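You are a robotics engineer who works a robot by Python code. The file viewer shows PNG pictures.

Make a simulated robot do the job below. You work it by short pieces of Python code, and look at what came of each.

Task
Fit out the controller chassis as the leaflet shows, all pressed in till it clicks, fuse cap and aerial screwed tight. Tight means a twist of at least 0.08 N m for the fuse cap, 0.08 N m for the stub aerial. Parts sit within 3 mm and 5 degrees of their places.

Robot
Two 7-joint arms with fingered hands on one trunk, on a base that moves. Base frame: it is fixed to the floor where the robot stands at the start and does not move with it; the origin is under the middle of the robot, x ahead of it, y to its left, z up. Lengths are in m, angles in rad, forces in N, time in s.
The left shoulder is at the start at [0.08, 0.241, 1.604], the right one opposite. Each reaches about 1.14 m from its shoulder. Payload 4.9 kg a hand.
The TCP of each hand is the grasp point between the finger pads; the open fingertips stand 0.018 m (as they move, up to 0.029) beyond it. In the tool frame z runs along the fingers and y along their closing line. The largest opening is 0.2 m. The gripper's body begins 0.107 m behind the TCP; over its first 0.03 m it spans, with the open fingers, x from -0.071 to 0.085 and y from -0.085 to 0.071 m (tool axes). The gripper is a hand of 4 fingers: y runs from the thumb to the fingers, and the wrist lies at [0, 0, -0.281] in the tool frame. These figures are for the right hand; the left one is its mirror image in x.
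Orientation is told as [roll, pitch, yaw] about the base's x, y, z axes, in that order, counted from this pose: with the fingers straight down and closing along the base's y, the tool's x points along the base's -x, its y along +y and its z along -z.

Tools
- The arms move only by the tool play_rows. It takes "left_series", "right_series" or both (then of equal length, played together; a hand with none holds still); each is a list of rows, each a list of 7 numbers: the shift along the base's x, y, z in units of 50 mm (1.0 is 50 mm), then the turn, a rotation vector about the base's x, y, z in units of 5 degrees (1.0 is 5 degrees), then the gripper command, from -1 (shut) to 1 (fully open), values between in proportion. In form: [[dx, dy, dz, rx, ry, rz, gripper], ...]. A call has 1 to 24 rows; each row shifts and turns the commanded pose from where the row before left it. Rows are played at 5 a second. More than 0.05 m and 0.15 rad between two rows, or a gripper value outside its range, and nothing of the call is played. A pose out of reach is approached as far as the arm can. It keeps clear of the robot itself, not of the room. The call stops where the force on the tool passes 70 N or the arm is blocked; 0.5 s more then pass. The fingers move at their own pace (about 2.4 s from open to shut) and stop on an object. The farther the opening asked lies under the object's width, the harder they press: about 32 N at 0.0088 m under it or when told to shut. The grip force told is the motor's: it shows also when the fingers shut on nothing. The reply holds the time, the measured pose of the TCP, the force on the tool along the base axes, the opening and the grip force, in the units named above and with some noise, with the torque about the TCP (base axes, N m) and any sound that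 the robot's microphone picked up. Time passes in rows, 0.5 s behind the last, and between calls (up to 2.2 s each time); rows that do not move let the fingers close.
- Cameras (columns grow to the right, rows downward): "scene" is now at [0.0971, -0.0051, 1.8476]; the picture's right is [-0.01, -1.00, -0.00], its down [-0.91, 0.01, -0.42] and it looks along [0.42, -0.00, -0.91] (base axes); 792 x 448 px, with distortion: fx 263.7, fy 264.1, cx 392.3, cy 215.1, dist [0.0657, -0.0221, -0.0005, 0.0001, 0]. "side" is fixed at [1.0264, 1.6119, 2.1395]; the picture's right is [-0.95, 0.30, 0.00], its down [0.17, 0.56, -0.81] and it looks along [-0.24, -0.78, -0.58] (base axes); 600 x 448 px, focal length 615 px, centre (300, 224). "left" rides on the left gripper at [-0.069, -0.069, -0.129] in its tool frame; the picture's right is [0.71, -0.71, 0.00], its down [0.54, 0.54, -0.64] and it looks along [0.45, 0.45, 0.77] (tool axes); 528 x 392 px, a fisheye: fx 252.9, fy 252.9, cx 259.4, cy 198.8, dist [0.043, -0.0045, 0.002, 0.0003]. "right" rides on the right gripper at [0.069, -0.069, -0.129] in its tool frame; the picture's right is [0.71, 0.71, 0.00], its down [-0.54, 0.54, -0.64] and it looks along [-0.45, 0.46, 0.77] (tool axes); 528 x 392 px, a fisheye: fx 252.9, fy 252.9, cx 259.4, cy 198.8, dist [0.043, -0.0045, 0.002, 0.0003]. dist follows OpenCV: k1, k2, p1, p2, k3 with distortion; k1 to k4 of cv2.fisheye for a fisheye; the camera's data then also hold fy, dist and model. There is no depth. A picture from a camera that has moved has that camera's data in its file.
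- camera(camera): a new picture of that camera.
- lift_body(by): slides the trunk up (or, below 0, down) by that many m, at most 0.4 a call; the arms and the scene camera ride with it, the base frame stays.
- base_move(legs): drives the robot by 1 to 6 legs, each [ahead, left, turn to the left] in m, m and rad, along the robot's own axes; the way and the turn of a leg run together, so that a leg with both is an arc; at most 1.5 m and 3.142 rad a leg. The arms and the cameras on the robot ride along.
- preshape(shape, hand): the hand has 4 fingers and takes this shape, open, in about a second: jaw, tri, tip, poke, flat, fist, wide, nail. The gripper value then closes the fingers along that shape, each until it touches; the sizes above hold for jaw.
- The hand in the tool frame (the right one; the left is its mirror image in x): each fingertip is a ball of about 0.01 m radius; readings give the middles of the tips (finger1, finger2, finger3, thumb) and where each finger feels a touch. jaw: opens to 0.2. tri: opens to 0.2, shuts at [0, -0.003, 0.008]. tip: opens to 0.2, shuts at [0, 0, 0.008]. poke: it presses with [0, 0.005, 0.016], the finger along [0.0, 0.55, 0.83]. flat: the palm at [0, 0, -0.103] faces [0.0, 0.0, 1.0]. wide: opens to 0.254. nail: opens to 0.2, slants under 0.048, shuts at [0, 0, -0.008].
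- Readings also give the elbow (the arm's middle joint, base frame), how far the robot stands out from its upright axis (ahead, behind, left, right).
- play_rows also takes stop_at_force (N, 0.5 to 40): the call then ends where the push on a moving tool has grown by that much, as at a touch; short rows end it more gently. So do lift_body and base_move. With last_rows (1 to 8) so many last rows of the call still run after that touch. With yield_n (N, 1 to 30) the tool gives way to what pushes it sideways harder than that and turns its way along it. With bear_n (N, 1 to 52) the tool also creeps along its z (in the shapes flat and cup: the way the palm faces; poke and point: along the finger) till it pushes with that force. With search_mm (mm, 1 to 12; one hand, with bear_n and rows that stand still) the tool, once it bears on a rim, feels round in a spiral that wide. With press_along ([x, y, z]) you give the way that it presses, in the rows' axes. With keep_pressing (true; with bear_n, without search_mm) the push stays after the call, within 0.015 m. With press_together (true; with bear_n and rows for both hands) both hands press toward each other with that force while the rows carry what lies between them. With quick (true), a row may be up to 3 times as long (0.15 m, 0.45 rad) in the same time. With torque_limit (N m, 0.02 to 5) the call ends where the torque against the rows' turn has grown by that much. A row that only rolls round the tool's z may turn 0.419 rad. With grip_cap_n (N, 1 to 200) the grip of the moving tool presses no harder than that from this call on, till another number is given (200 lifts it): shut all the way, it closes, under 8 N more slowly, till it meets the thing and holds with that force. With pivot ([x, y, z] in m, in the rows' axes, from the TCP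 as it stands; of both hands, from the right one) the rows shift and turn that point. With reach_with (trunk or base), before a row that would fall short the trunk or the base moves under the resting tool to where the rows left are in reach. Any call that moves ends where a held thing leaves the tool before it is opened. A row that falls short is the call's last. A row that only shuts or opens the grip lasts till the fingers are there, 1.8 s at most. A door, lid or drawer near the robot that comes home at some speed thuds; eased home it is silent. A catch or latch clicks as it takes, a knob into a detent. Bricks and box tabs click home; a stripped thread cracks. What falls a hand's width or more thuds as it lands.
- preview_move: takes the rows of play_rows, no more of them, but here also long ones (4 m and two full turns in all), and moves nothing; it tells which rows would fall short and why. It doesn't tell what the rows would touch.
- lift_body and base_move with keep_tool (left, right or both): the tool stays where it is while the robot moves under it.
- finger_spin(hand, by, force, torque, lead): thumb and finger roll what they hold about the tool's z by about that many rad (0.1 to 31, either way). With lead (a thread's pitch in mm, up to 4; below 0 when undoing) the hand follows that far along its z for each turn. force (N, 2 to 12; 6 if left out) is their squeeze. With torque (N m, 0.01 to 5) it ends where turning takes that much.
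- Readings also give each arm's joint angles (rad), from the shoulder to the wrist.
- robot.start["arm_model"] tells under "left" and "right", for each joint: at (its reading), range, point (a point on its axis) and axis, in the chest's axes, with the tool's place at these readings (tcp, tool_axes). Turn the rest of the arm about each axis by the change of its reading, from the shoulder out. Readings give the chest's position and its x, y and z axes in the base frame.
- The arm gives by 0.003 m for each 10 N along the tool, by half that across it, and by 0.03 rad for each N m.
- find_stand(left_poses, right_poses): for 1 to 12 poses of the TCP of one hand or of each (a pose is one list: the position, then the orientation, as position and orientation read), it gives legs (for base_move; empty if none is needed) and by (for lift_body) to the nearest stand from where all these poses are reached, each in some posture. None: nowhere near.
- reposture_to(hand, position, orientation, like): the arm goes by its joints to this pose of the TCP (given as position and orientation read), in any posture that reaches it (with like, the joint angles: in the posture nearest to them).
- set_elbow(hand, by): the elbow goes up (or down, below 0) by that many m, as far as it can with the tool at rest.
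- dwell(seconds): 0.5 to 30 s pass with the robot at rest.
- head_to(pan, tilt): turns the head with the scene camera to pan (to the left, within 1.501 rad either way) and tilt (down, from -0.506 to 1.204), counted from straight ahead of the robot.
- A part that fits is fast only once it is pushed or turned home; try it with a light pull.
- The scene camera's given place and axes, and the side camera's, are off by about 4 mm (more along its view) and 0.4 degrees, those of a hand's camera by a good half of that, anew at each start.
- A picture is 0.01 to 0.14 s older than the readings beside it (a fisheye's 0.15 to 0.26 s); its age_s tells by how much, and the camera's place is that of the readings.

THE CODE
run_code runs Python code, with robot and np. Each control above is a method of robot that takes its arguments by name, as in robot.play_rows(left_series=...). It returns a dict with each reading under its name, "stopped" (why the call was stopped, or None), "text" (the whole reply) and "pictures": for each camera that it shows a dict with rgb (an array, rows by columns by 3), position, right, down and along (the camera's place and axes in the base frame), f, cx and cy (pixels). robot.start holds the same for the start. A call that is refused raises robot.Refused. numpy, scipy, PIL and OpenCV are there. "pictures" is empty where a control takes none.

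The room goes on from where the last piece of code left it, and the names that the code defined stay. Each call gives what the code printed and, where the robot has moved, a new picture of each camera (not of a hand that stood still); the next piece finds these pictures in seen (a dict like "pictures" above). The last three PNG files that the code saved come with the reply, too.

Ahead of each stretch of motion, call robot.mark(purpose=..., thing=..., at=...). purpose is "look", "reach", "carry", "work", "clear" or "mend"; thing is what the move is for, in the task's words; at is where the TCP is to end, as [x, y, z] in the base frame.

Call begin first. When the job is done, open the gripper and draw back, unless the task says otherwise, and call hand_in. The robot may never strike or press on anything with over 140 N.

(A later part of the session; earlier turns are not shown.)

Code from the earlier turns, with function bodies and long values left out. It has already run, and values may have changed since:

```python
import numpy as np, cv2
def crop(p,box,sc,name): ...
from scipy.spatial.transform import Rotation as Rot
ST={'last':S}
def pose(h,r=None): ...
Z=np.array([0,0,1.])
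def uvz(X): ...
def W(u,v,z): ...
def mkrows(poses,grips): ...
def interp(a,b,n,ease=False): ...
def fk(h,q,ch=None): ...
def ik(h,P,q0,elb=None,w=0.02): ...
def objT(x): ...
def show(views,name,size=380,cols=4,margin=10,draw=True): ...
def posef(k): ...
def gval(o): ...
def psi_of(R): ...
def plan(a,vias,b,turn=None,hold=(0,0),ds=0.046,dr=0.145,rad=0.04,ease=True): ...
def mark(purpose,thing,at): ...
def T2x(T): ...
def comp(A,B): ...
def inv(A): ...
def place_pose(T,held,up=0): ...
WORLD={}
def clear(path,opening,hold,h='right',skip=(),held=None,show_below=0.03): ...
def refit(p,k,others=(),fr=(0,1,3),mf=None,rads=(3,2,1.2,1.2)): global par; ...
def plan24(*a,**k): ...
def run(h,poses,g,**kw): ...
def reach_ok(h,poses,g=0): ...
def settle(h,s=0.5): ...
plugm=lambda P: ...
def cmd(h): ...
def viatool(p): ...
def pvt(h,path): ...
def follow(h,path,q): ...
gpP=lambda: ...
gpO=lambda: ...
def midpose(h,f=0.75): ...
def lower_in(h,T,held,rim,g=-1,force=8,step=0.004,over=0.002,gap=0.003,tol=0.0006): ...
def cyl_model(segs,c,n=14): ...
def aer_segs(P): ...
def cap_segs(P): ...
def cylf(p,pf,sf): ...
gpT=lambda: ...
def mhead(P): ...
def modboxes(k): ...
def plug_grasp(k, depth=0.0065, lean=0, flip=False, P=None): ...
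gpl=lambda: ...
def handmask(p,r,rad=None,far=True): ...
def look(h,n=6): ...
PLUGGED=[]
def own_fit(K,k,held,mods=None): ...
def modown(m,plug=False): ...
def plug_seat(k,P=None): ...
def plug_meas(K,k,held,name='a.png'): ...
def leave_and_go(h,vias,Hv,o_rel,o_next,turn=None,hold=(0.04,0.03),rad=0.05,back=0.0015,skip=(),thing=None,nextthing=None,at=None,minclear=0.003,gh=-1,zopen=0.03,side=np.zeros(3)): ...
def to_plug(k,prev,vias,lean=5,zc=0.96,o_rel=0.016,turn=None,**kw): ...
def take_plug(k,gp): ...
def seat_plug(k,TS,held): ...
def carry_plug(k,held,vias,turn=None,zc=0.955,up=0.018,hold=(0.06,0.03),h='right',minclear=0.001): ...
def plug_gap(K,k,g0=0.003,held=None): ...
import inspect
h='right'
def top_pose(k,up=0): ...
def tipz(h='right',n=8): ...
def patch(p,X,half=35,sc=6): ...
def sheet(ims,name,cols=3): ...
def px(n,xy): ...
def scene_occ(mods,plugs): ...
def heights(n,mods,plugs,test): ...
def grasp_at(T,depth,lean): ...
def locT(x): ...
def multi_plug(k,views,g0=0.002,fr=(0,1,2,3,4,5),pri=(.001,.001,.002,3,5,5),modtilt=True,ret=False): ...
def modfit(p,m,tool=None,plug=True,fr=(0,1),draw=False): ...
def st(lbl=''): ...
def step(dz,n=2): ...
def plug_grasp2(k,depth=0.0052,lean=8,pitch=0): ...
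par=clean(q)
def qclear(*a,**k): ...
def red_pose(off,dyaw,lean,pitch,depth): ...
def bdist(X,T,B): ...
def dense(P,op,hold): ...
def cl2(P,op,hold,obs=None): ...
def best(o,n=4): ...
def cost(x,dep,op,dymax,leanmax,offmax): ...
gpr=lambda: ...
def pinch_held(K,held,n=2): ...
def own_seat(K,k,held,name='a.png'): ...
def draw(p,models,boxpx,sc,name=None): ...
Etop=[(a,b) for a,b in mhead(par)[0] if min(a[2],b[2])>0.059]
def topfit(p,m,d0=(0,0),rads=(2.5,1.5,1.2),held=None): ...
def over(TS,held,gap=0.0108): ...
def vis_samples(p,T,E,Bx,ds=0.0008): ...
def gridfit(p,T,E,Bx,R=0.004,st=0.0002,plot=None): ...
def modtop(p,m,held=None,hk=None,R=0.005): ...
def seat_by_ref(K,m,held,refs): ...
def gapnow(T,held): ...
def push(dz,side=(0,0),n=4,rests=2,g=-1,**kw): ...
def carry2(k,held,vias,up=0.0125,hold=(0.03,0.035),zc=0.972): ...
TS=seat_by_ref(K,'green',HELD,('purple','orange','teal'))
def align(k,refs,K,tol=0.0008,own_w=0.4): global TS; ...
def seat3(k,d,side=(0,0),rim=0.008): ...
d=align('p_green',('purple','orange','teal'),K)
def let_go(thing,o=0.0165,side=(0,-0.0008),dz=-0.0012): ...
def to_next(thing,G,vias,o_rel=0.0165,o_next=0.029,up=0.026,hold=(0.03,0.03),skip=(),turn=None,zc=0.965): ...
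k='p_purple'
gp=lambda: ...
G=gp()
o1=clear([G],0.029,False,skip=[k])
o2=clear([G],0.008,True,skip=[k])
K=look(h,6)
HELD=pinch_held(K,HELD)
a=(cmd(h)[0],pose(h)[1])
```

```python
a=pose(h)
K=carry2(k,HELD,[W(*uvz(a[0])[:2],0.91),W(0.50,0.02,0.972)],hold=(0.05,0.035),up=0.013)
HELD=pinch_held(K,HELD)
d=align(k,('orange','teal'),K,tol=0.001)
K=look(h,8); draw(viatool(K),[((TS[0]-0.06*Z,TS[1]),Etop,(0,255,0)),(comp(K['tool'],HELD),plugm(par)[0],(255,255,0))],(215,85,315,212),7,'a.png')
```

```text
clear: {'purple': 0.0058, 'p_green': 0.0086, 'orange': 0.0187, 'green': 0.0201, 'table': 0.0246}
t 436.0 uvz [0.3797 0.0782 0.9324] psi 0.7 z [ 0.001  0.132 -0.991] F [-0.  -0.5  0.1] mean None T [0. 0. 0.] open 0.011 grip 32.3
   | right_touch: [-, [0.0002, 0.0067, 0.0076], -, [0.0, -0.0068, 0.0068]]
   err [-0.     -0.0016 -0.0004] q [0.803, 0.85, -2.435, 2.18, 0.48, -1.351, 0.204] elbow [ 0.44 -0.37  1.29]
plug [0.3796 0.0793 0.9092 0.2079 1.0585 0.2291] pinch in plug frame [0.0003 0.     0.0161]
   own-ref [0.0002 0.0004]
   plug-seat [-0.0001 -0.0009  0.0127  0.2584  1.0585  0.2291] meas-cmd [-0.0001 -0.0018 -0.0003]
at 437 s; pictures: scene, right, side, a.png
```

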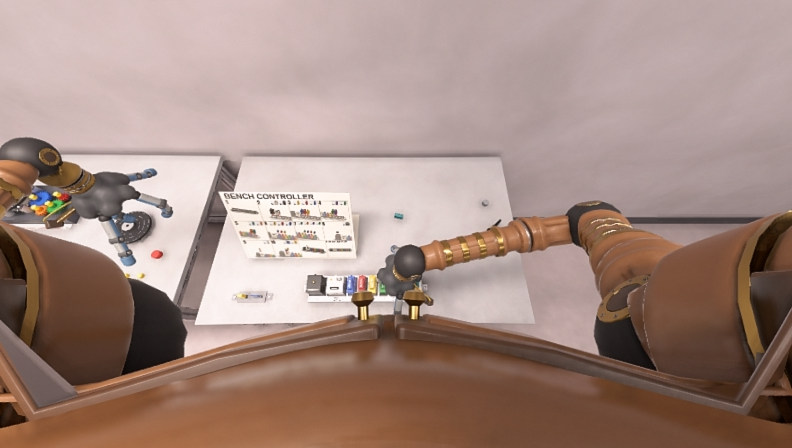

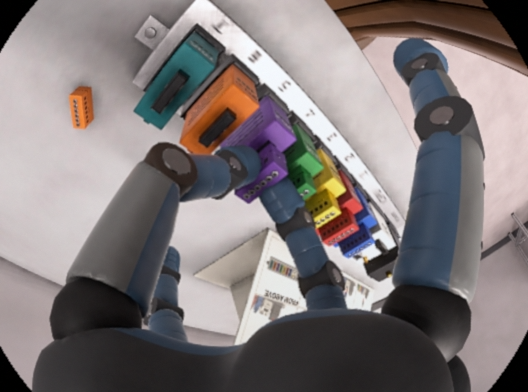

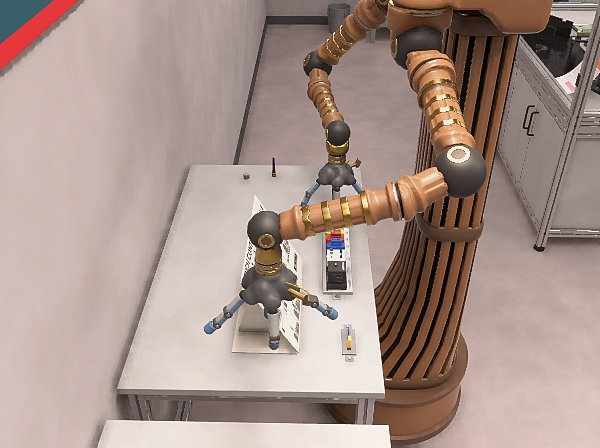

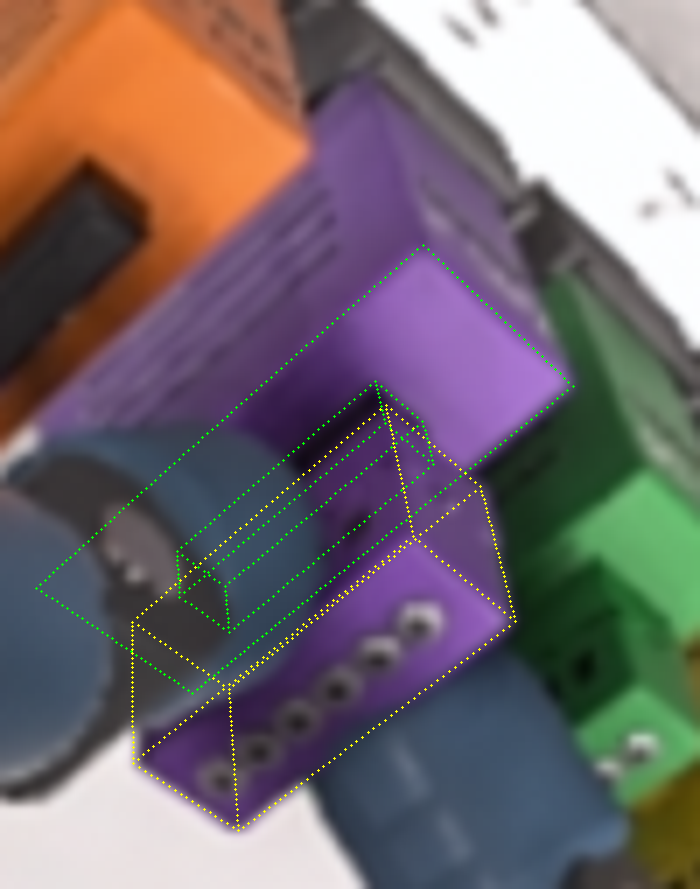

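```python
def ease_pull(F,target=3.6,ok_gap=0.0022,n=3):
    dz=0.5*(F[2]*0.00042+target*0.0004)+0.5*(pose(h)[0][2]+0.0010+target*0.00042-cmd(h)[0][2])
    F,r=push(float(dz),n=n)
    for i in range(3):
        if F[2]<-0.72*target or r.get('heard'): break
        F,r=push(float(np.clip((F[2]+target)*0.0004,0.0007,0.002)),n=1)
    ok=F[2]<-0.72*target and gapnow(TS,HELD)<ok_gap and not r.get('heard'); print('holds',ok); return ok
def seat3(k,d,side=(0,0)):
    mark('work',k[2:]+' plug',place_pose(TS,HELD)[0])
    m_=pose(h); a=(cmd(h)[0],m_[1]); g0=d[2]-0.5*(m_[0][2]-a[0][2]); P=place_pose(TS,HELD)
    c0=comp(a,HELD)[0]+W(-0.5*d[0],-0.5*d[1],-0.002); R_=interp(a,P,3)[1][1]; b=(c0-R_@HELD[0],R_); c=(b[0]-(g0-0.002-0.002)*Z,R_)
    r=run(h,[a,b]+interp(b,c,3)+[c,c],-1); F=uvz(np.array(r['right_mean force'])); g=gapnow(TS,HELD); print('   gap',g,F)
    if not(F[2]<11 and g<0.0070): print('ON RIM?'); return False
    heard=r.get('heard')
    F,r=push(-0.0075,(side[0]+float(np.clip(F[0],-2,2))*0.0002,side[1]+float(np.clip(F[1],-2,2))*0.0002),4); heard=heard or r.get('heard')
    if not heard and F[2]<16: F,r=push(-0.002,n=1); heard=r.get('heard')
    if 'snap' not in str(heard): print('NO SNAP'); return False
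    ok=ease_pull(F)
    if ok: PLUGGED.append(k); WORLD[k]=(plug_seat(k),modboxes(k))
    return ok
ok=seat3(k,d)
K=look(h,8); crop(K,(195,85,335,215),6,'a.png')
```

```text
t 437.8 uvz [0.3795 0.0808 0.9257] psi 0.4 z [ 0.007  0.119 -0.993] F [ 0.1 -3.1  7.6] mean [-0.2 -3.   7.2] T [-0.04  0.01 -0.01] open 0.0111 grip 31.8
   | right_touch: [-, [-0.0004, 0.0066, 0.0078], -, [0.0001, -0.0071, 0.0075]]
   gap 0.005647390092769156 [-0.2424 -2.9642  7.16  ]
t 439.1 cmd z 0.9148 meas [0.3809 0.081  0.9205] gap 0.4 F [-1.2 -2.6 12.3] T [-0.03, 0.04, -0.02] snap None [None, [0.0005, 0.0067, 0.0077], None, [-0.0004, -0.0074, 0.0063]]
t 440.2 cmd z 0.9222 meas [0.3801 0.0805 0.9211] gap 1.0 F [-0.9 -0.7 -1.5] T [-0.01, 0.02, -0.02] None None [None, [-0.0003, 0.007, 0.007], None, [0.0, -0.0073, 0.007]]
t 440.9 cmd z 0.9230 meas [0.38   0.0804 0.9213] gap 1.2 F [-0.4 -0.3 -5. ] T [-0.02, 0.01, 0.03] None None [None, [0.0007, 0.0064, 0.0071], None, [-0.0006, -0.0069, 0.007]]
holds True
at 441 s; pictures: scene, right, side, a.png
```

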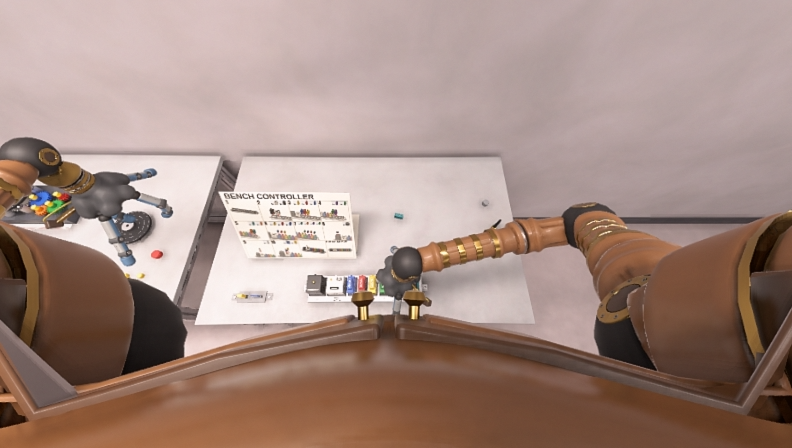

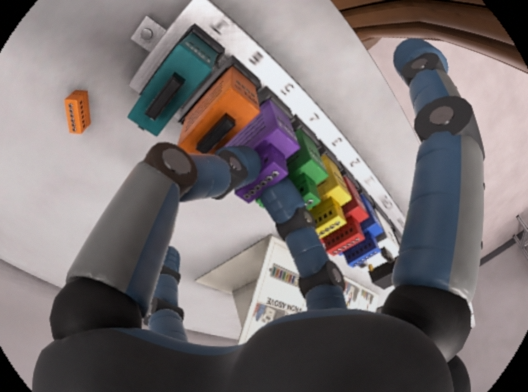

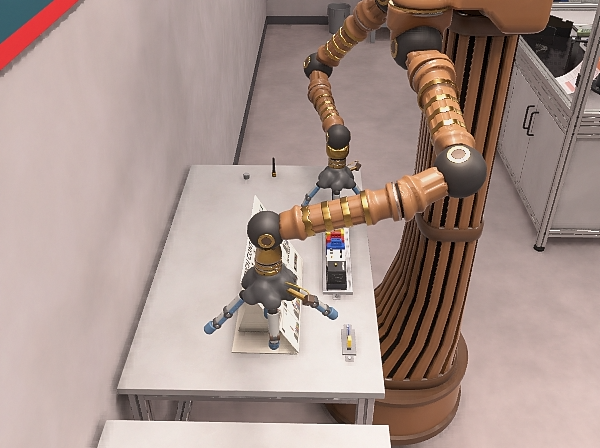

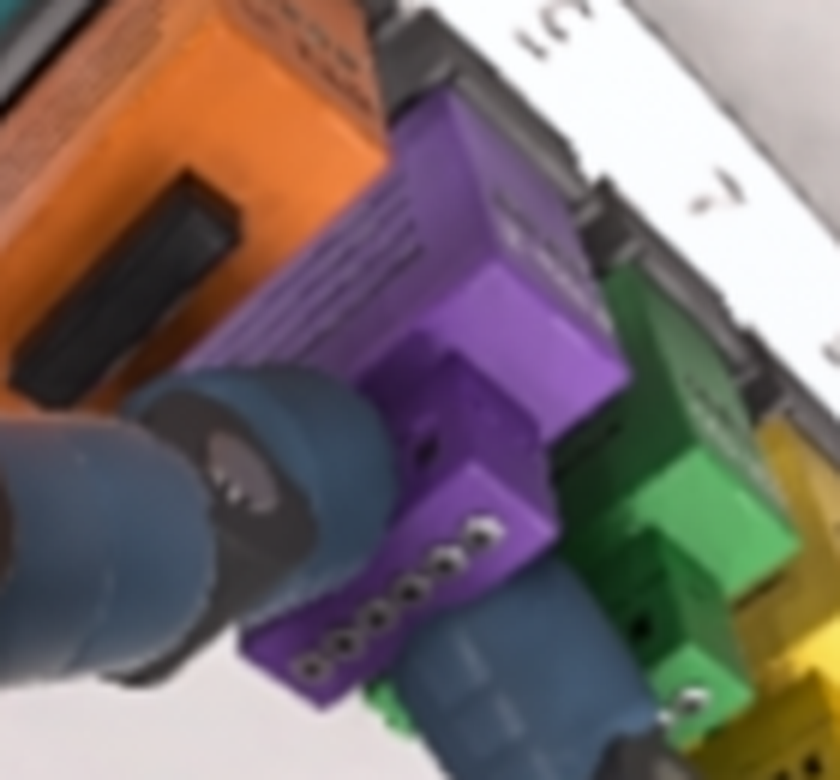

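```python
k='p_orange'; gp=lambda:plug_grasp2(k); G=gp()
o1=clear([G],0.029,False,skip=[k]); o2=clear([G],0.008,True,skip=[k])
a=(cmd(h)[0],pose(h)[1])
pth=plan24(a,[W(*uvz(a[0])[:2],0.965),W(0.47,-0.04,0.95),W(*uvz(G[0])[:2],0.90)],G,hold=(0.04,0.06),rad=0.05); print(pvt(h,pth)); clear(pth[2:-2],0.029,False)
print(ST['last']['right_joint angles'])
```

```text
clear: {'table': 0.0024, 'teal': 0.0245}
clear: {'table': 0.0039, 'teal': 0.0266}
every row is in reach
clear: {'p_orange': 0.0218, 'p_purple': 0.0284}
[0.791, 0.833, -2.436, 2.149, 0.466, -1.351, 0.213]
at 441 s; pictures: scene, side
```

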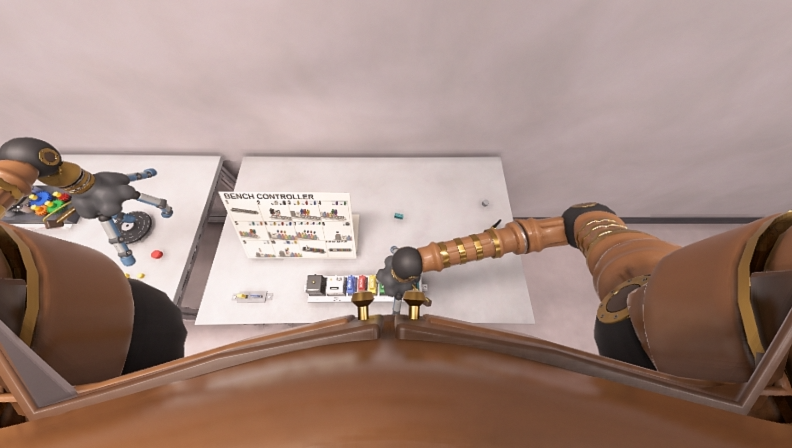

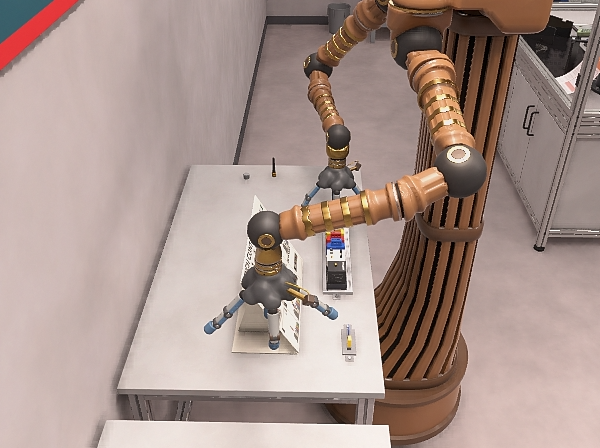

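```python
def take2(k,gp,opening=0.029,mf=None,bias=0.001,ytol=0.002,xtol=0.0025,ztol=0.0018,**kw):
    mf=mf or plugm; G=gp(); a=(cmd(h)[0],pose(h)[1]); r=run(h,[a]+interp(a,(G[0]+bias*Z,G[1]),3)+[(G[0]+bias*Z,G[1])],gval(opening)); assert not r['stopped']
    K=look(h); refit(K,k,mf=mf); G=gp(); a=pose(h); e=a[1].T@(G[0]-a[0]); print('   to go (tool)',e,'dpsi %.1f'%((psi_of(G[1])-psi_of(a[1])+180)%360-180)); assert np.linalg.norm(e)<0.005
    if abs(e[0])>xtol or abs(e[1])>ytol or abs(e[2])>ztol:
        b=(a[0]+a[1]@e*0.7,a[1]); r=run(h,[a,b,b,b],[gval(opening),-1,-1],**kw)
    else: r=run(h,[a,a,a],-1,**kw)
    K2=look(h); refit(K2,k,mf=mf); held=comp(inv(K2['tool']),posef(k)(par)); return held,K2
let_go('purple plug',dz=-0.0016)
K=to_next('orange plug',G,[W(0.47,-0.04,0.95),W(*uvz(G[0])[:2],0.90)],hold=(0.03,0.04)); refit(K,k,mf=plugm)
HELD,K=take2(k,gp); assert 0.008<ST['last']['right_opening']<0.0135; HELD=pinch_held(K,HELD)
show([(viatool(K),[(comp(K['tool'],HELD),plugm(par))])],'a.png',400,margin=25); print(ST['last']['right_joint angles'])
```

```text
t 442.0 uvz [0.3799 0.0803 0.9211] psi 0.3 z [ 0.008  0.121 -0.993] F [0.6 0.  0.8] mean None T [0.09 0.   0.  ] open 0.0171 grip 0.0
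   | right_touch: [-, [0.0, 0.023, 0.0068], -, [0.0, -0.0068, 0.0085]]
clear: {'p_orange': 0.0146, 'p_purple': 0.0205, 'p_green': 0.0207, 'table': 0.0284, 'orange': 0.0285}
clear: {'p_green': 0.004, 'p_purple': 0.0089, 'orange': 0.0127, 'green': 0.0177, 'purple': 0.0184}
t 444.3 uvz [ 0.4788 -0.0578  0.8729] psi 30.5 z [-0.073  0.116 -0.991] F [0.4 0.4 0.5] mean None T [ 0.    0.   -0.04] open 0.0285 grip 0.0
   q [0.799, 1.173, -2.52, 1.972, 0.766, -0.88, -0.483]
p_orange [ 0.4787 -0.0564  0.8226 30.0813] -> [ 0.4778 -0.0564  0.8226 30.1379] [(71, 0.16)]
t 445.8 uvz [ 0.4782 -0.0588  0.8454] psi 30.0 z [-0.064  0.124 -0.99 ] F [0.3 0.5 0.4] mean None T [0.02 0.02 0.  ] open 0.0285 grip 0.0
p_orange [ 0.4778 -0.0564  0.8226 30.1379] -> [ 0.4786 -0.0582  0.8226 31.8859] [(99, 0.47)]
   to go (tool) [-0.0007 -0.0006 -0.001 ] dpsi 1.9
t 447.5 uvz [ 0.4783 -0.0588  0.8455] psi 30.0 z [-0.064  0.124 -0.99 ] F [-1.  -0.1 -0.1] mean [ 0.  -0.2  0.4] T [-0.03 -0.01 -0.01] open 0.0095 grip 31.8
   | right_touch: [-, [0.0002, 0.0072, 0.0069], -, [-0.0002, -0.0072, 0.0079]]
p_orange [ 0.4786 -0.0582  0.8226 31.8859] -> [ 0.4793 -0.0575  0.8226 29.135 ] [(61, 0.31)]
plug [ 0.4793 -0.0575  0.8226 29.4387  0.4861  0.3968] pinch in plug frame [-0.0016  0.      0.0154]
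[0.805, 1.131, -2.541, 1.913, 0.737, -0.846, -0.489]
at 448 s; pictures: scene, right, side, a.png
```

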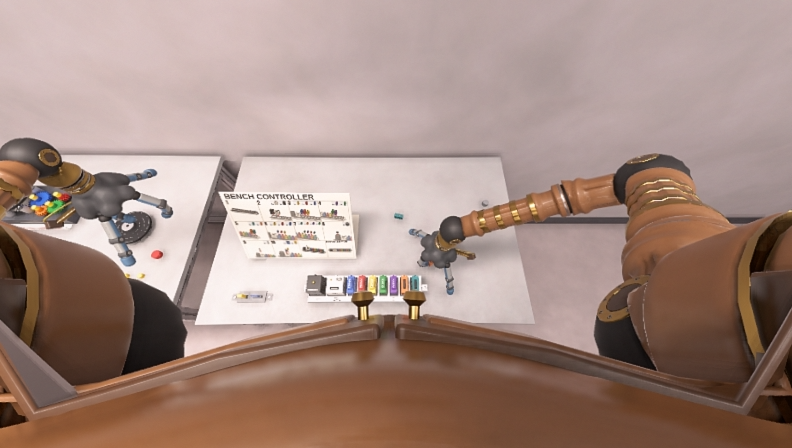

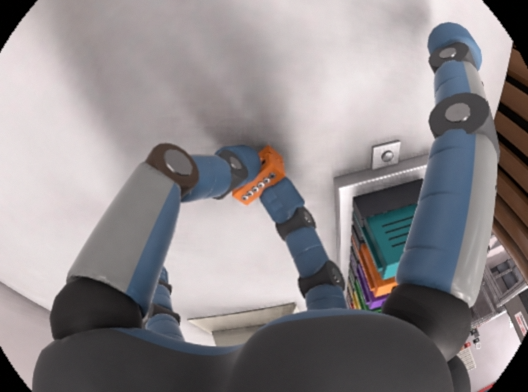

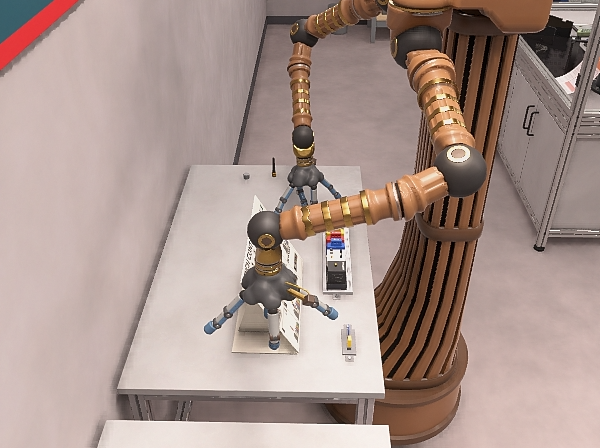

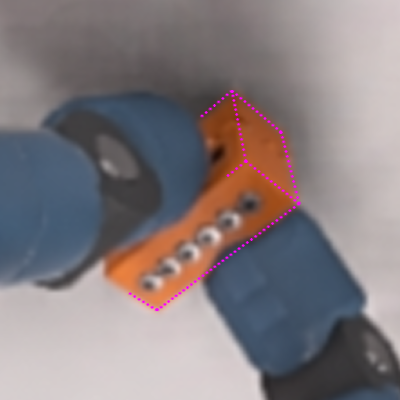

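```python
WORLD.pop('p_orange',None)
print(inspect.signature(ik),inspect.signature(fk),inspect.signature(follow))
AM=robot.start['arm_model']['right']; LIM=np.array(AM['range'])
def fk2(q,hh='right'):
    M=robot.start['arm_model'][hh]; R=np.eye(3); t=np.zeros(3); pts=[]; axs=[]
    for i in range(7):
        p=R@np.array(M['point'][i])+t; ax=R@np.array(M['axis'][i]); ax/=np.linalg.norm(ax); pts.append(p); axs.append(ax)
        Ri=Rot.from_rotvec(ax*(q[i]-M['at'][i])).as_matrix(); R=Ri@R; t=Ri@(t-p)+p
    C=np.array(ST['last']['chest axes']).T; c0=np.array(ST['last']['chest position'])
    return c0+C@(R@np.array(M['tcp'])+t),C@R@np.array(M['tool_axes']).T,np.array([c0+C@p for p in pts]),np.array([C@a for a in axs])
q0=np.array(ST['last']['right_joint angles']); f=fk2(q0); print(f[0],pose(h)[0],np.degrees(Rot.from_matrix(f[1]@pose(h)[1].T).magnitude()))
from scipy.optimize import least_squares
def family(P,q0,n=40,st=0.08):
    def res(q,i,val): f=fk2(q); return np.r_[(f[0]-P[0])*10,Rot.from_matrix(f[1]@P[1].T).as_rotvec(),(q[i]-val)]
    out=[]; q=q0.copy()
    for val in np.arange(q0[2],0.5,0.15):
        s=least_squares(res,q,args=(2,val)); q=s.x; out.append((q.copy(),s.cost,uvz(fk2(q)[2][3])))
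    return out
for m in ('orange','teal'):
    P=place_pose(plug_seat('p_'+m),HELD,0.02); print(m)
    for q,c,e in family(P,q0): print(q.round(2),'%.0e'%c,e.round(2),'margin %.2f'%np.minimum(q-LIM[:,0],LIM[:,1]-q).min())
```

```text
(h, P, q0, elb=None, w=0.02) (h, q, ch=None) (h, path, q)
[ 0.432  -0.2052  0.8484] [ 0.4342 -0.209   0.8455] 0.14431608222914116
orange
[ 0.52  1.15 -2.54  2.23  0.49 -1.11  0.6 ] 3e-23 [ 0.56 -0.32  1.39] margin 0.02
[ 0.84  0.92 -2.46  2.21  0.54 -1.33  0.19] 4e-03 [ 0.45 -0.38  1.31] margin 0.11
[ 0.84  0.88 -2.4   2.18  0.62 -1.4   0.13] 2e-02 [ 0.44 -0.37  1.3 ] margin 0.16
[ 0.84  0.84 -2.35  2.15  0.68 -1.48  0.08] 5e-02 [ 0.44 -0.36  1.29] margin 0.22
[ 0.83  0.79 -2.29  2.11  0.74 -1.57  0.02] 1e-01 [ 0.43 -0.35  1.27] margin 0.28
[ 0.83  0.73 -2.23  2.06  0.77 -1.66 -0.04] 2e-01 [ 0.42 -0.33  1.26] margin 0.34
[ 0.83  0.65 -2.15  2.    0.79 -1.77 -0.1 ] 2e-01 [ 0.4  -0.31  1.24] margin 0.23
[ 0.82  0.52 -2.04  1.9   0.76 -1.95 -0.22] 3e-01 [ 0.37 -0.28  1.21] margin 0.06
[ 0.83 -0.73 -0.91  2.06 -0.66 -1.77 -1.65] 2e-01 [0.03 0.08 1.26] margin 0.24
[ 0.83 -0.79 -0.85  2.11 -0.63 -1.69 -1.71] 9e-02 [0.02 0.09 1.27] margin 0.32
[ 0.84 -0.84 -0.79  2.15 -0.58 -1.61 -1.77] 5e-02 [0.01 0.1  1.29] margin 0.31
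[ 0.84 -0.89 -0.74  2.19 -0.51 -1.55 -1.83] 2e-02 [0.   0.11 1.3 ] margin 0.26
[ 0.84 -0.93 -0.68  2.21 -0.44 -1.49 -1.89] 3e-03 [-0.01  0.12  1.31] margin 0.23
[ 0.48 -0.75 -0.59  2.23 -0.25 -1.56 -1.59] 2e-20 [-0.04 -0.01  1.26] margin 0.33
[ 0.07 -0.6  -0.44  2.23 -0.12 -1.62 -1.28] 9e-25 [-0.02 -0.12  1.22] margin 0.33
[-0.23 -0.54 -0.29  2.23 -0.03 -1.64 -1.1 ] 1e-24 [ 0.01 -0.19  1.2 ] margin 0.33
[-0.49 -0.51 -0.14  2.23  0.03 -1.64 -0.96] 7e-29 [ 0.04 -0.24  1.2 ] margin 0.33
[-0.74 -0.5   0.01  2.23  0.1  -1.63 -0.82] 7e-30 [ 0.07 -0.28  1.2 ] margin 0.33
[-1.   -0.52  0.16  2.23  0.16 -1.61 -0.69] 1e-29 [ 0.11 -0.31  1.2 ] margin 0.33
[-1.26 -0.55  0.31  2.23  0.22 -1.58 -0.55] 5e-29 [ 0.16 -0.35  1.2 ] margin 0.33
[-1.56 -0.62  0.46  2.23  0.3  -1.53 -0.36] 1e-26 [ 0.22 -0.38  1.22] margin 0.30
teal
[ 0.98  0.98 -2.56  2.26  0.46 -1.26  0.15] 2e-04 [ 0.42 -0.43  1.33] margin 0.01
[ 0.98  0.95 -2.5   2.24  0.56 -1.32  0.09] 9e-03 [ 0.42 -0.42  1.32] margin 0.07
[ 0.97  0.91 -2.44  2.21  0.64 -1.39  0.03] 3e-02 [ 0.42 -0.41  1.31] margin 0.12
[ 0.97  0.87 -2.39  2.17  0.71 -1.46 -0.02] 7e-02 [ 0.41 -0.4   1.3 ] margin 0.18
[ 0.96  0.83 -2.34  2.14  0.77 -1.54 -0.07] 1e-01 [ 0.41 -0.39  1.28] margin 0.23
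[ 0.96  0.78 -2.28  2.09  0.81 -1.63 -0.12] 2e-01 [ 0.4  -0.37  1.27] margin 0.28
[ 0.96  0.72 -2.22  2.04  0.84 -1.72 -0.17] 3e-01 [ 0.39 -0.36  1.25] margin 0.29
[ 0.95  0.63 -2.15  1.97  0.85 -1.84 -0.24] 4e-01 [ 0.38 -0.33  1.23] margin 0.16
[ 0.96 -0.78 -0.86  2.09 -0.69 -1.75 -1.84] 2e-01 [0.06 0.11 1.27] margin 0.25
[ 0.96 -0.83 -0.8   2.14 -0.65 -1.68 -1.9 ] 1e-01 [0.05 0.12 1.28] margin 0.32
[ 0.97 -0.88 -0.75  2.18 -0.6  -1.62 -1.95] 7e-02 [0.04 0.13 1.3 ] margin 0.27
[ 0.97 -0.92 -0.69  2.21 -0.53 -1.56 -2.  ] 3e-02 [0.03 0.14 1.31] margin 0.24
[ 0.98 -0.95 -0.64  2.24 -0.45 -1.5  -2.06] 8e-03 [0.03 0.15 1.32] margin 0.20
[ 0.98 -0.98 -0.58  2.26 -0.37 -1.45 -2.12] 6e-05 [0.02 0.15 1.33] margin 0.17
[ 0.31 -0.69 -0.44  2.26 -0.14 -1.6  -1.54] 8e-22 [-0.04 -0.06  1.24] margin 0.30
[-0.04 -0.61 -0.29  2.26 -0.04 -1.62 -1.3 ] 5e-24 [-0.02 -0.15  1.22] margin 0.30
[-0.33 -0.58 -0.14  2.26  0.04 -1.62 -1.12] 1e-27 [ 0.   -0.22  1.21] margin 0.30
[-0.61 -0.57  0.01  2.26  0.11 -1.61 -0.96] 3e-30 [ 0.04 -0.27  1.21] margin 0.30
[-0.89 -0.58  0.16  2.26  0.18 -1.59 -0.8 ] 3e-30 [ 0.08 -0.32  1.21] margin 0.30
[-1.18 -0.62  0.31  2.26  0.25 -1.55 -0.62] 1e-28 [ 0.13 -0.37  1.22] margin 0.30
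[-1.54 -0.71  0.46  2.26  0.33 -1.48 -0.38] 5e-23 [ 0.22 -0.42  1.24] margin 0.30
at 448 s; pictures: none, as the robot has not moved
```

```python
a=pose(h)
K=carry2(k,HELD,[W(*uvz(a[0])[:2],0.92),W(0.44,0.0,0.968)],hold=(0.06,0.035),up=0.013,zc=0.968)
HELD=pinch_held(K,HELD)
d=align(k,('teal',),K,tol=0.001,own_w=0.6)
K=look(h,8); draw(viatool(K),[((TS[0]-0.06*Z,TS[1]),Etop,(0,255,0)),(comp(K['tool'],HELD),plugm(par)[0],(0,255,255))],(215,85,315,212),7,'a.png')
```

```text
clear: {'orange': 0.0058, 'p_purple': 0.0089, 'teal': 0.0186, 'purple': 0.0192, 'table': 0.0233}
t 449.8 uvz [0.3775 0.0424 0.9328] psi 0.6 z [ 0.006  0.133 -0.991] F [ 0.4  0.3 -0.1] mean None T [-0.01 -0.    0.01] open 0.0095 grip 32.2
   | right_touch: [-, [0.0003, 0.0074, 0.0073], -, [0.0001, -0.007, 0.0083]]
   err [-0.0013  0.0003  0.    ] q [0.901, 0.899, -2.51, 2.222, 0.45, -1.316, 0.18] elbow [ 0.43 -0.4   1.3 ]
plug [0.3788 0.043  0.9095 0.0191 0.5798 0.2226] pinch in plug frame [-0.0013  0.0001  0.0154]
   own-ref [0.0002 0.0002]
   plug-seat [-0.0005  0.0007  0.013   0.0695  0.5798  0.2226] meas-cmd [-0.0016 -0.0004  0.0002]
at 450 s; pictures: scene, right, side, a.png
```

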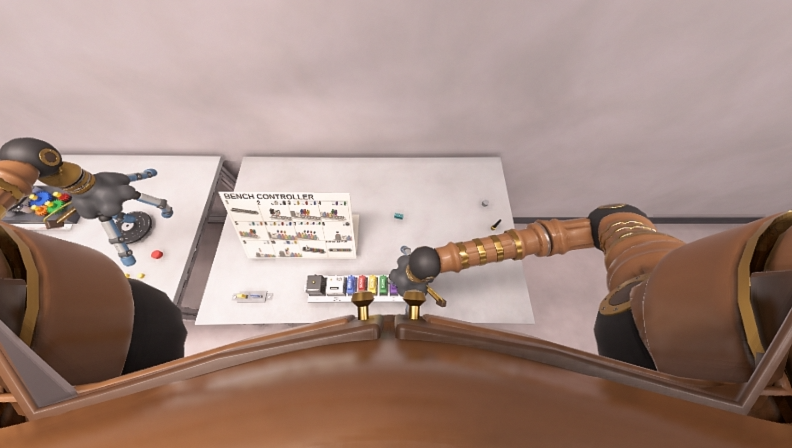

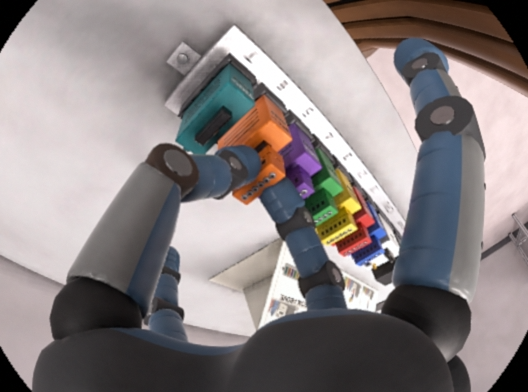

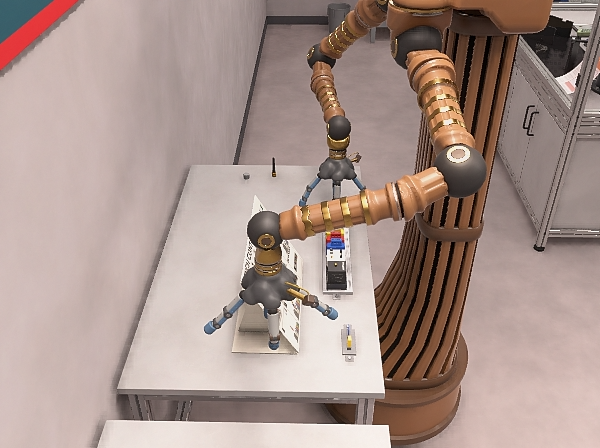

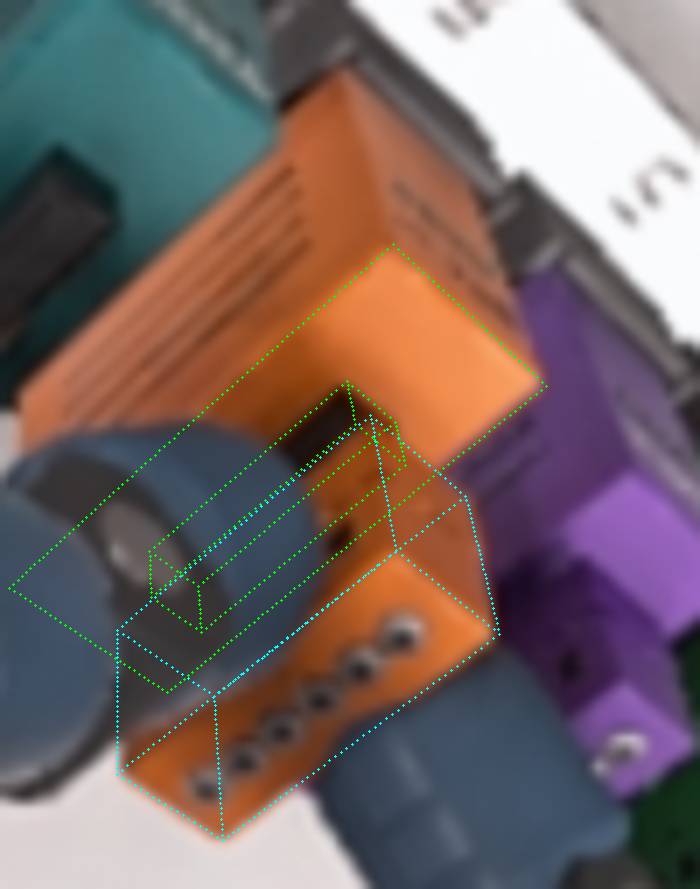

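```python
d2=d.copy(); d2[0]=0.0; d2[1]=0.0014
ok=seat3(k,d2)
K=look(h,8); crop(K,(195,85,335,215),6,'a.png'); print(ST['last']['right_joint angles'])
```

```text
t 451.5 uvz [0.3787 0.0419 0.926 ] psi 0.8 z [ 0.005  0.123 -0.992] F [-1.5 -3.   9.8] mean [-0.8 -2.7  9.3] T [-0.09  0.01  0.  ] open 0.01 grip 32.1
   | right_touch: [-, [0.0002, 0.0078, 0.0071], -, [-0.0001, -0.0063, 0.0073]]
   gap 0.006578135536901342 [-0.8447 -2.6508  9.31  ]
t 452.8 cmd z 0.9134 meas [0.3779 0.0406 0.92  ] gap 0.6 F [-0.4 -2.8 15.9] T [-0.02, 0.01, -0.02] snap None [None, [-0.0002, 0.0079, 0.0069], None, [0.0005, -0.0064, 0.0068]]
t 453.9 cmd z 0.9223 meas [0.3783 0.0401 0.9208] gap 1.4 F [-2.  -0.7 -3.5] T [-0.03, 0.02, -0.01] None None [None, [-0.0001, 0.0076, 0.0076], None, [0.0001, -0.0064, 0.0073]]
holds True
[0.892, 0.892, -2.513, 2.19, 0.45, -1.304, 0.178]
at 454 s; pictures: scene, right, side, a.png
```

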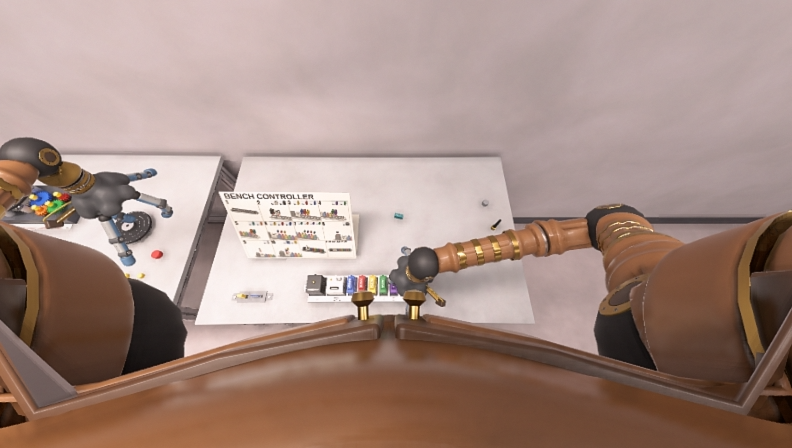

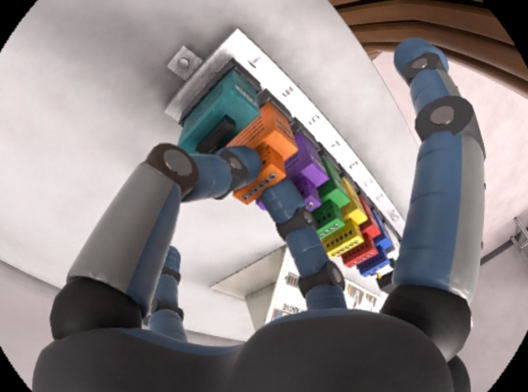

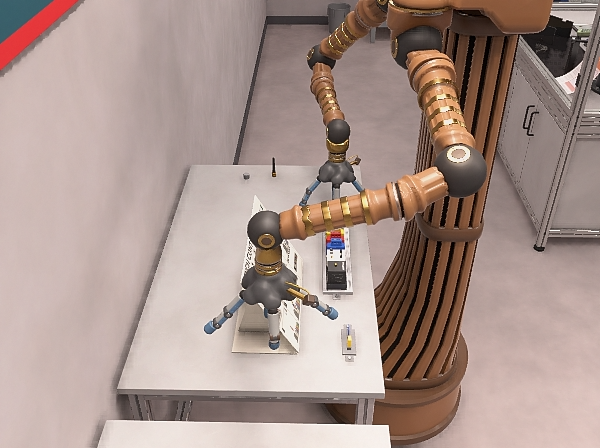

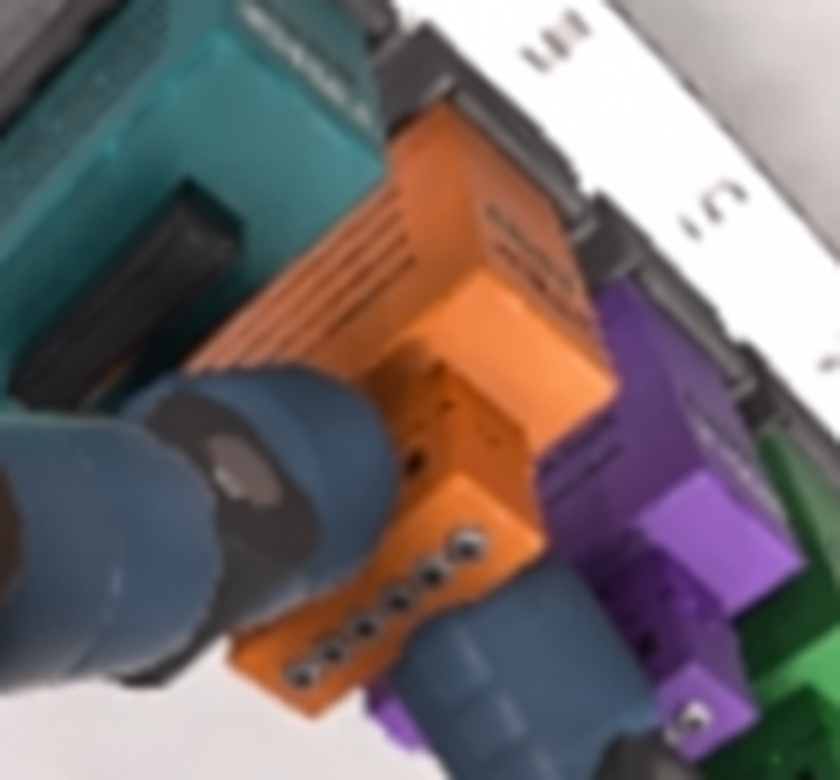

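```python
k='p_teal'; gp=lambda:plug_grasp2(k,depth=0.0032,lean=0); G=gp()
o1=clear([G],0.029,False,skip=[k]); o2=clear([G],0.008,True,skip=[k])
held=comp(inv(G),posef(k)(par)); H=place_pose(plug_seat(k),held,-0.007); a=(cmd(h)[0],pose(h)[1])
def pvlong(poses):
    rows=mkrows(poses,0.); t=robot.preview_move(right_series=rows)['text']; return t[:400]
print(pvlong([a,(a[0]+0.05*Z,a[1]),(W(0.55,0.04,0.96),interp(a,G,2)[0][1]),(G[0]+0.05*Z,G[1]),G,(G[0]+0.1*Z,G[1]),(W(0.5,0.03,0.97),interp(G,H,2)[0][1]),(H[0]+0.055*Z,H[1]),H]))
```

```text
clear: {'table': 0.0078}
clear: {'table': 0.0078}
every row is in reach
right fingertips at the last pose, as now bent (base frame): [[0.252, -0.081, 0.909], [0.366, -0.105, 0.907], [0.47, -0.156, 0.91], [0.357, -0.131, 0.908]]
at 454 s; pictures: scene, side
```

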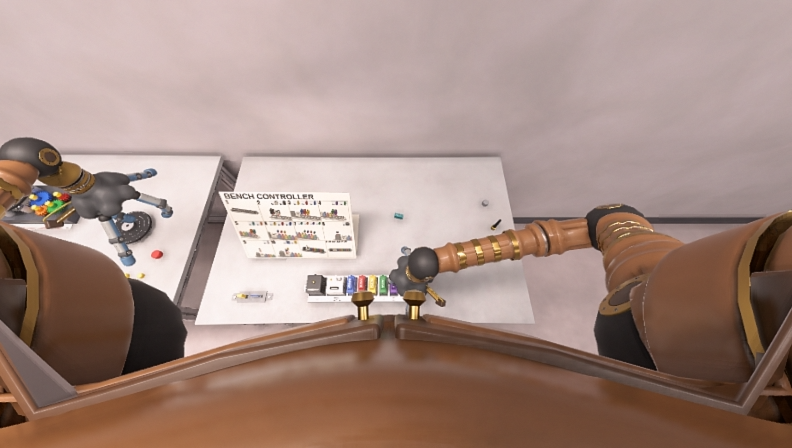

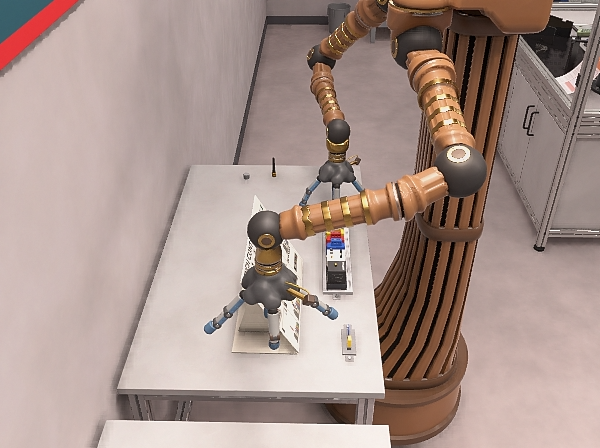

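```python
let_go('orange plug',dz=-0.0012,side=(-0.0004,-0.0006))
K=to_next('teal plug',G,[W(0.54,0.02,0.965),W(*uvz(G[0])[:2],0.92)],hold=(0.03,0.04)); refit(K,k,mf=plugm)
HELD,K=take2(k,gp,ztol=0.0013,bias=0.0012); assert 0.008<ST['last']['right_opening']<0.0135; HELD=pinch_held(K,HELD)
show([(viatool(K),[(comp(K['tool'],HELD),plugm(par))])],'a.png',400,margin=25); print(ST['last']['right_joint angles'])
```

```text
t 455.1 uvz [0.377  0.0404 0.9212] psi 0.8 z [ 0.005  0.123 -0.992] F [ 0.2  0.6 -0.1] mean None T [-0.01  0.03 -0.01] open 0.0171 grip 0.0
clear: {'p_teal': 0.0188, 'p_orange': 0.0218, 'p_purple': 0.0229}
clear: {'p_purple': 0.005, 'p_orange': 0.0094, 'teal': 0.0127, 'purple': 0.0181, 'orange': 0.0188}
t 458.5 uvz [0.6719 0.0564 0.8735] psi 76.8 z [-0.003  0.006 -1.   ] F [-0.6  0.8  0. ] mean None T [0.03 0.02 0.03] open 0.0288 grip 0.0
   q [0.337, 1.21, -2.255, 1.522, 1.148, -0.911, -1.442]
p_teal [ 0.671   0.0582  0.8226 76.8839] -> [ 0.6705  0.0571  0.8226 76.7402] [(74, 0.22)]
t 460.2 uvz [0.6708 0.0553 0.8518] psi 76.7 z [ 0.005  0.003 -1.   ] F [-0.   0.4  0. ] mean None T [-0.02  0.    0.02] open 0.0288 grip 0.1
p_teal [ 0.6705  0.0571  0.8226 76.7402] -> [ 0.671   0.0584  0.8226 76.4865] [(98, 0.47)]
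   to go (tool) [-0.0031  0.0005  0.0034] dpsi -0.3
t 462.0 uvz [0.67   0.0581 0.8479] psi 76.7 z [ 0.005  0.003 -1.   ] F [-0.6  0.3  1. ] mean [-0.2  0.2 -0.2] T [0.01 0.03 0.  ] open 0.0093 grip 31.8
   | right_touch: [-, [-0.0005, 0.0067, 0.0086], -, [0.0005, -0.0065, 0.0074]]
p_teal [ 0.671   0.0584  0.8226 76.4865] -> [ 0.6702  0.0594  0.8226 77.6142] [(56, 0.27)]
plug [ 0.6702  0.0594  0.8226 77.6142 -0.121   0.1754] pinch in plug frame [-0.0013  0.0003  0.0178]
[0.314, 1.171, -2.274, 1.464, 1.131, -0.878, -1.442]
at 462 s; pictures: scene, right, side, a.png
```

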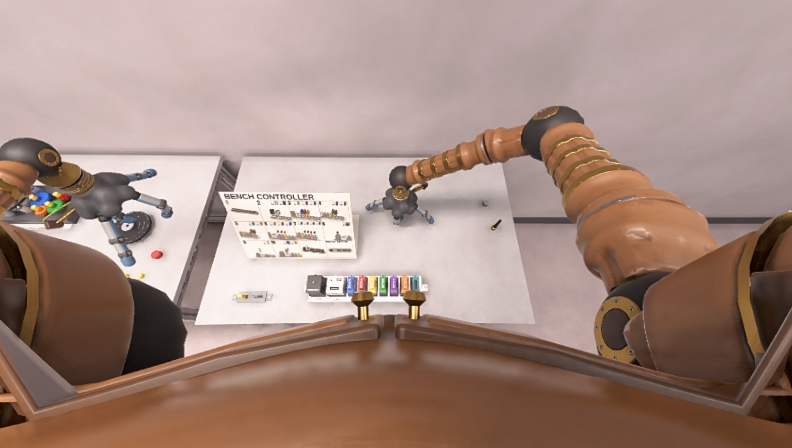

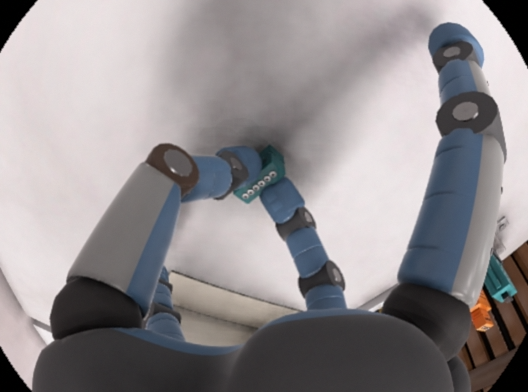

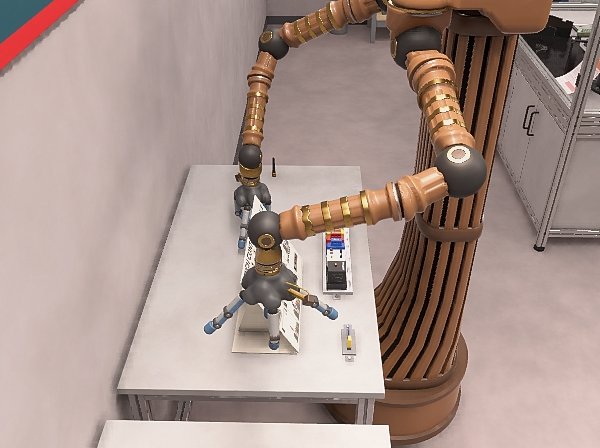

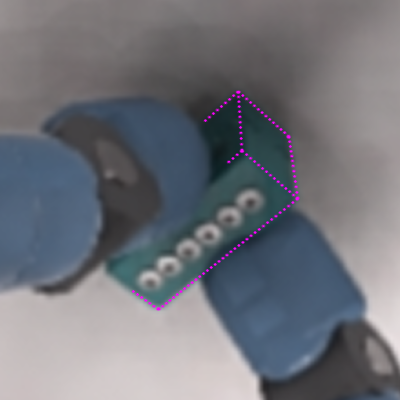

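```python
WORLD.pop('p_teal',None); a=pose(h)
K=carry2(k,HELD,[W(*uvz(a[0])[:2],0.90),W(0.50,0.02,0.968)],hold=(0.04,0.04),up=0.013,zc=0.968)
HELD=pinch_held(K,HELD)
x,dd,Sx,n=modtop(K,'teal',HELD,k); print('own',dd,n,'orange',modtop(K,'orange',HELD,k)[1],'purple',modtop(K,'purple',HELD,k)[1])
x[2]+=0.06; TS=objT(x); print('plug-seat',T2x(comp(K['tool'],HELD))-x,'meas-cmd',uvz(pose(h)[0]-cmd(h)[0]))
draw(viatool(K),[((TS[0]-0.06*Z,TS[1]),Etop,(255,0,255)),(comp(K['tool'],HELD),plugm(par)[0],(255,255,0))],(205,85,315,212),7,'a.png')
```

```text
clear: {'teal': 0.0058, 'p_orange': 0.0103, 'orange': 0.0204, 'table': 0.0273}
t 465.2 uvz [0.3778 0.0019 0.9358] psi -0.9 z [ 0.001 -0.002 -1.   ] F [-0.1 -0.6  0.2] mean None T [-0.02 -0.02  0.01] open 0.0093 grip 32.0
   | right_touch: [-, [0.0003, 0.0067, 0.0076], -, [-0.0011, -0.007, 0.0072]]
   err [-0.0008 -0.0013  0.0013] q [0.84, 0.946, -2.498, 2.232, 0.513, -1.417, 0.257] elbow [ 0.45 -0.4   1.31]
plug [ 0.3793  0.0022  0.9107 -0.7499 -0.09    0.4141] pinch in plug frame [-0.0012  0.0006  0.0179]
own [-1. -0.] 79 orange [-1.4  0.6] purple [-1.4  2.2]
plug-seat [ 0.0005 -0.0014  0.0142 -0.6994 -0.09    0.4141] meas-cmd [-0.0007 -0.0014  0.0015]
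at 466 s; pictures: scene, right, side, a.png
```

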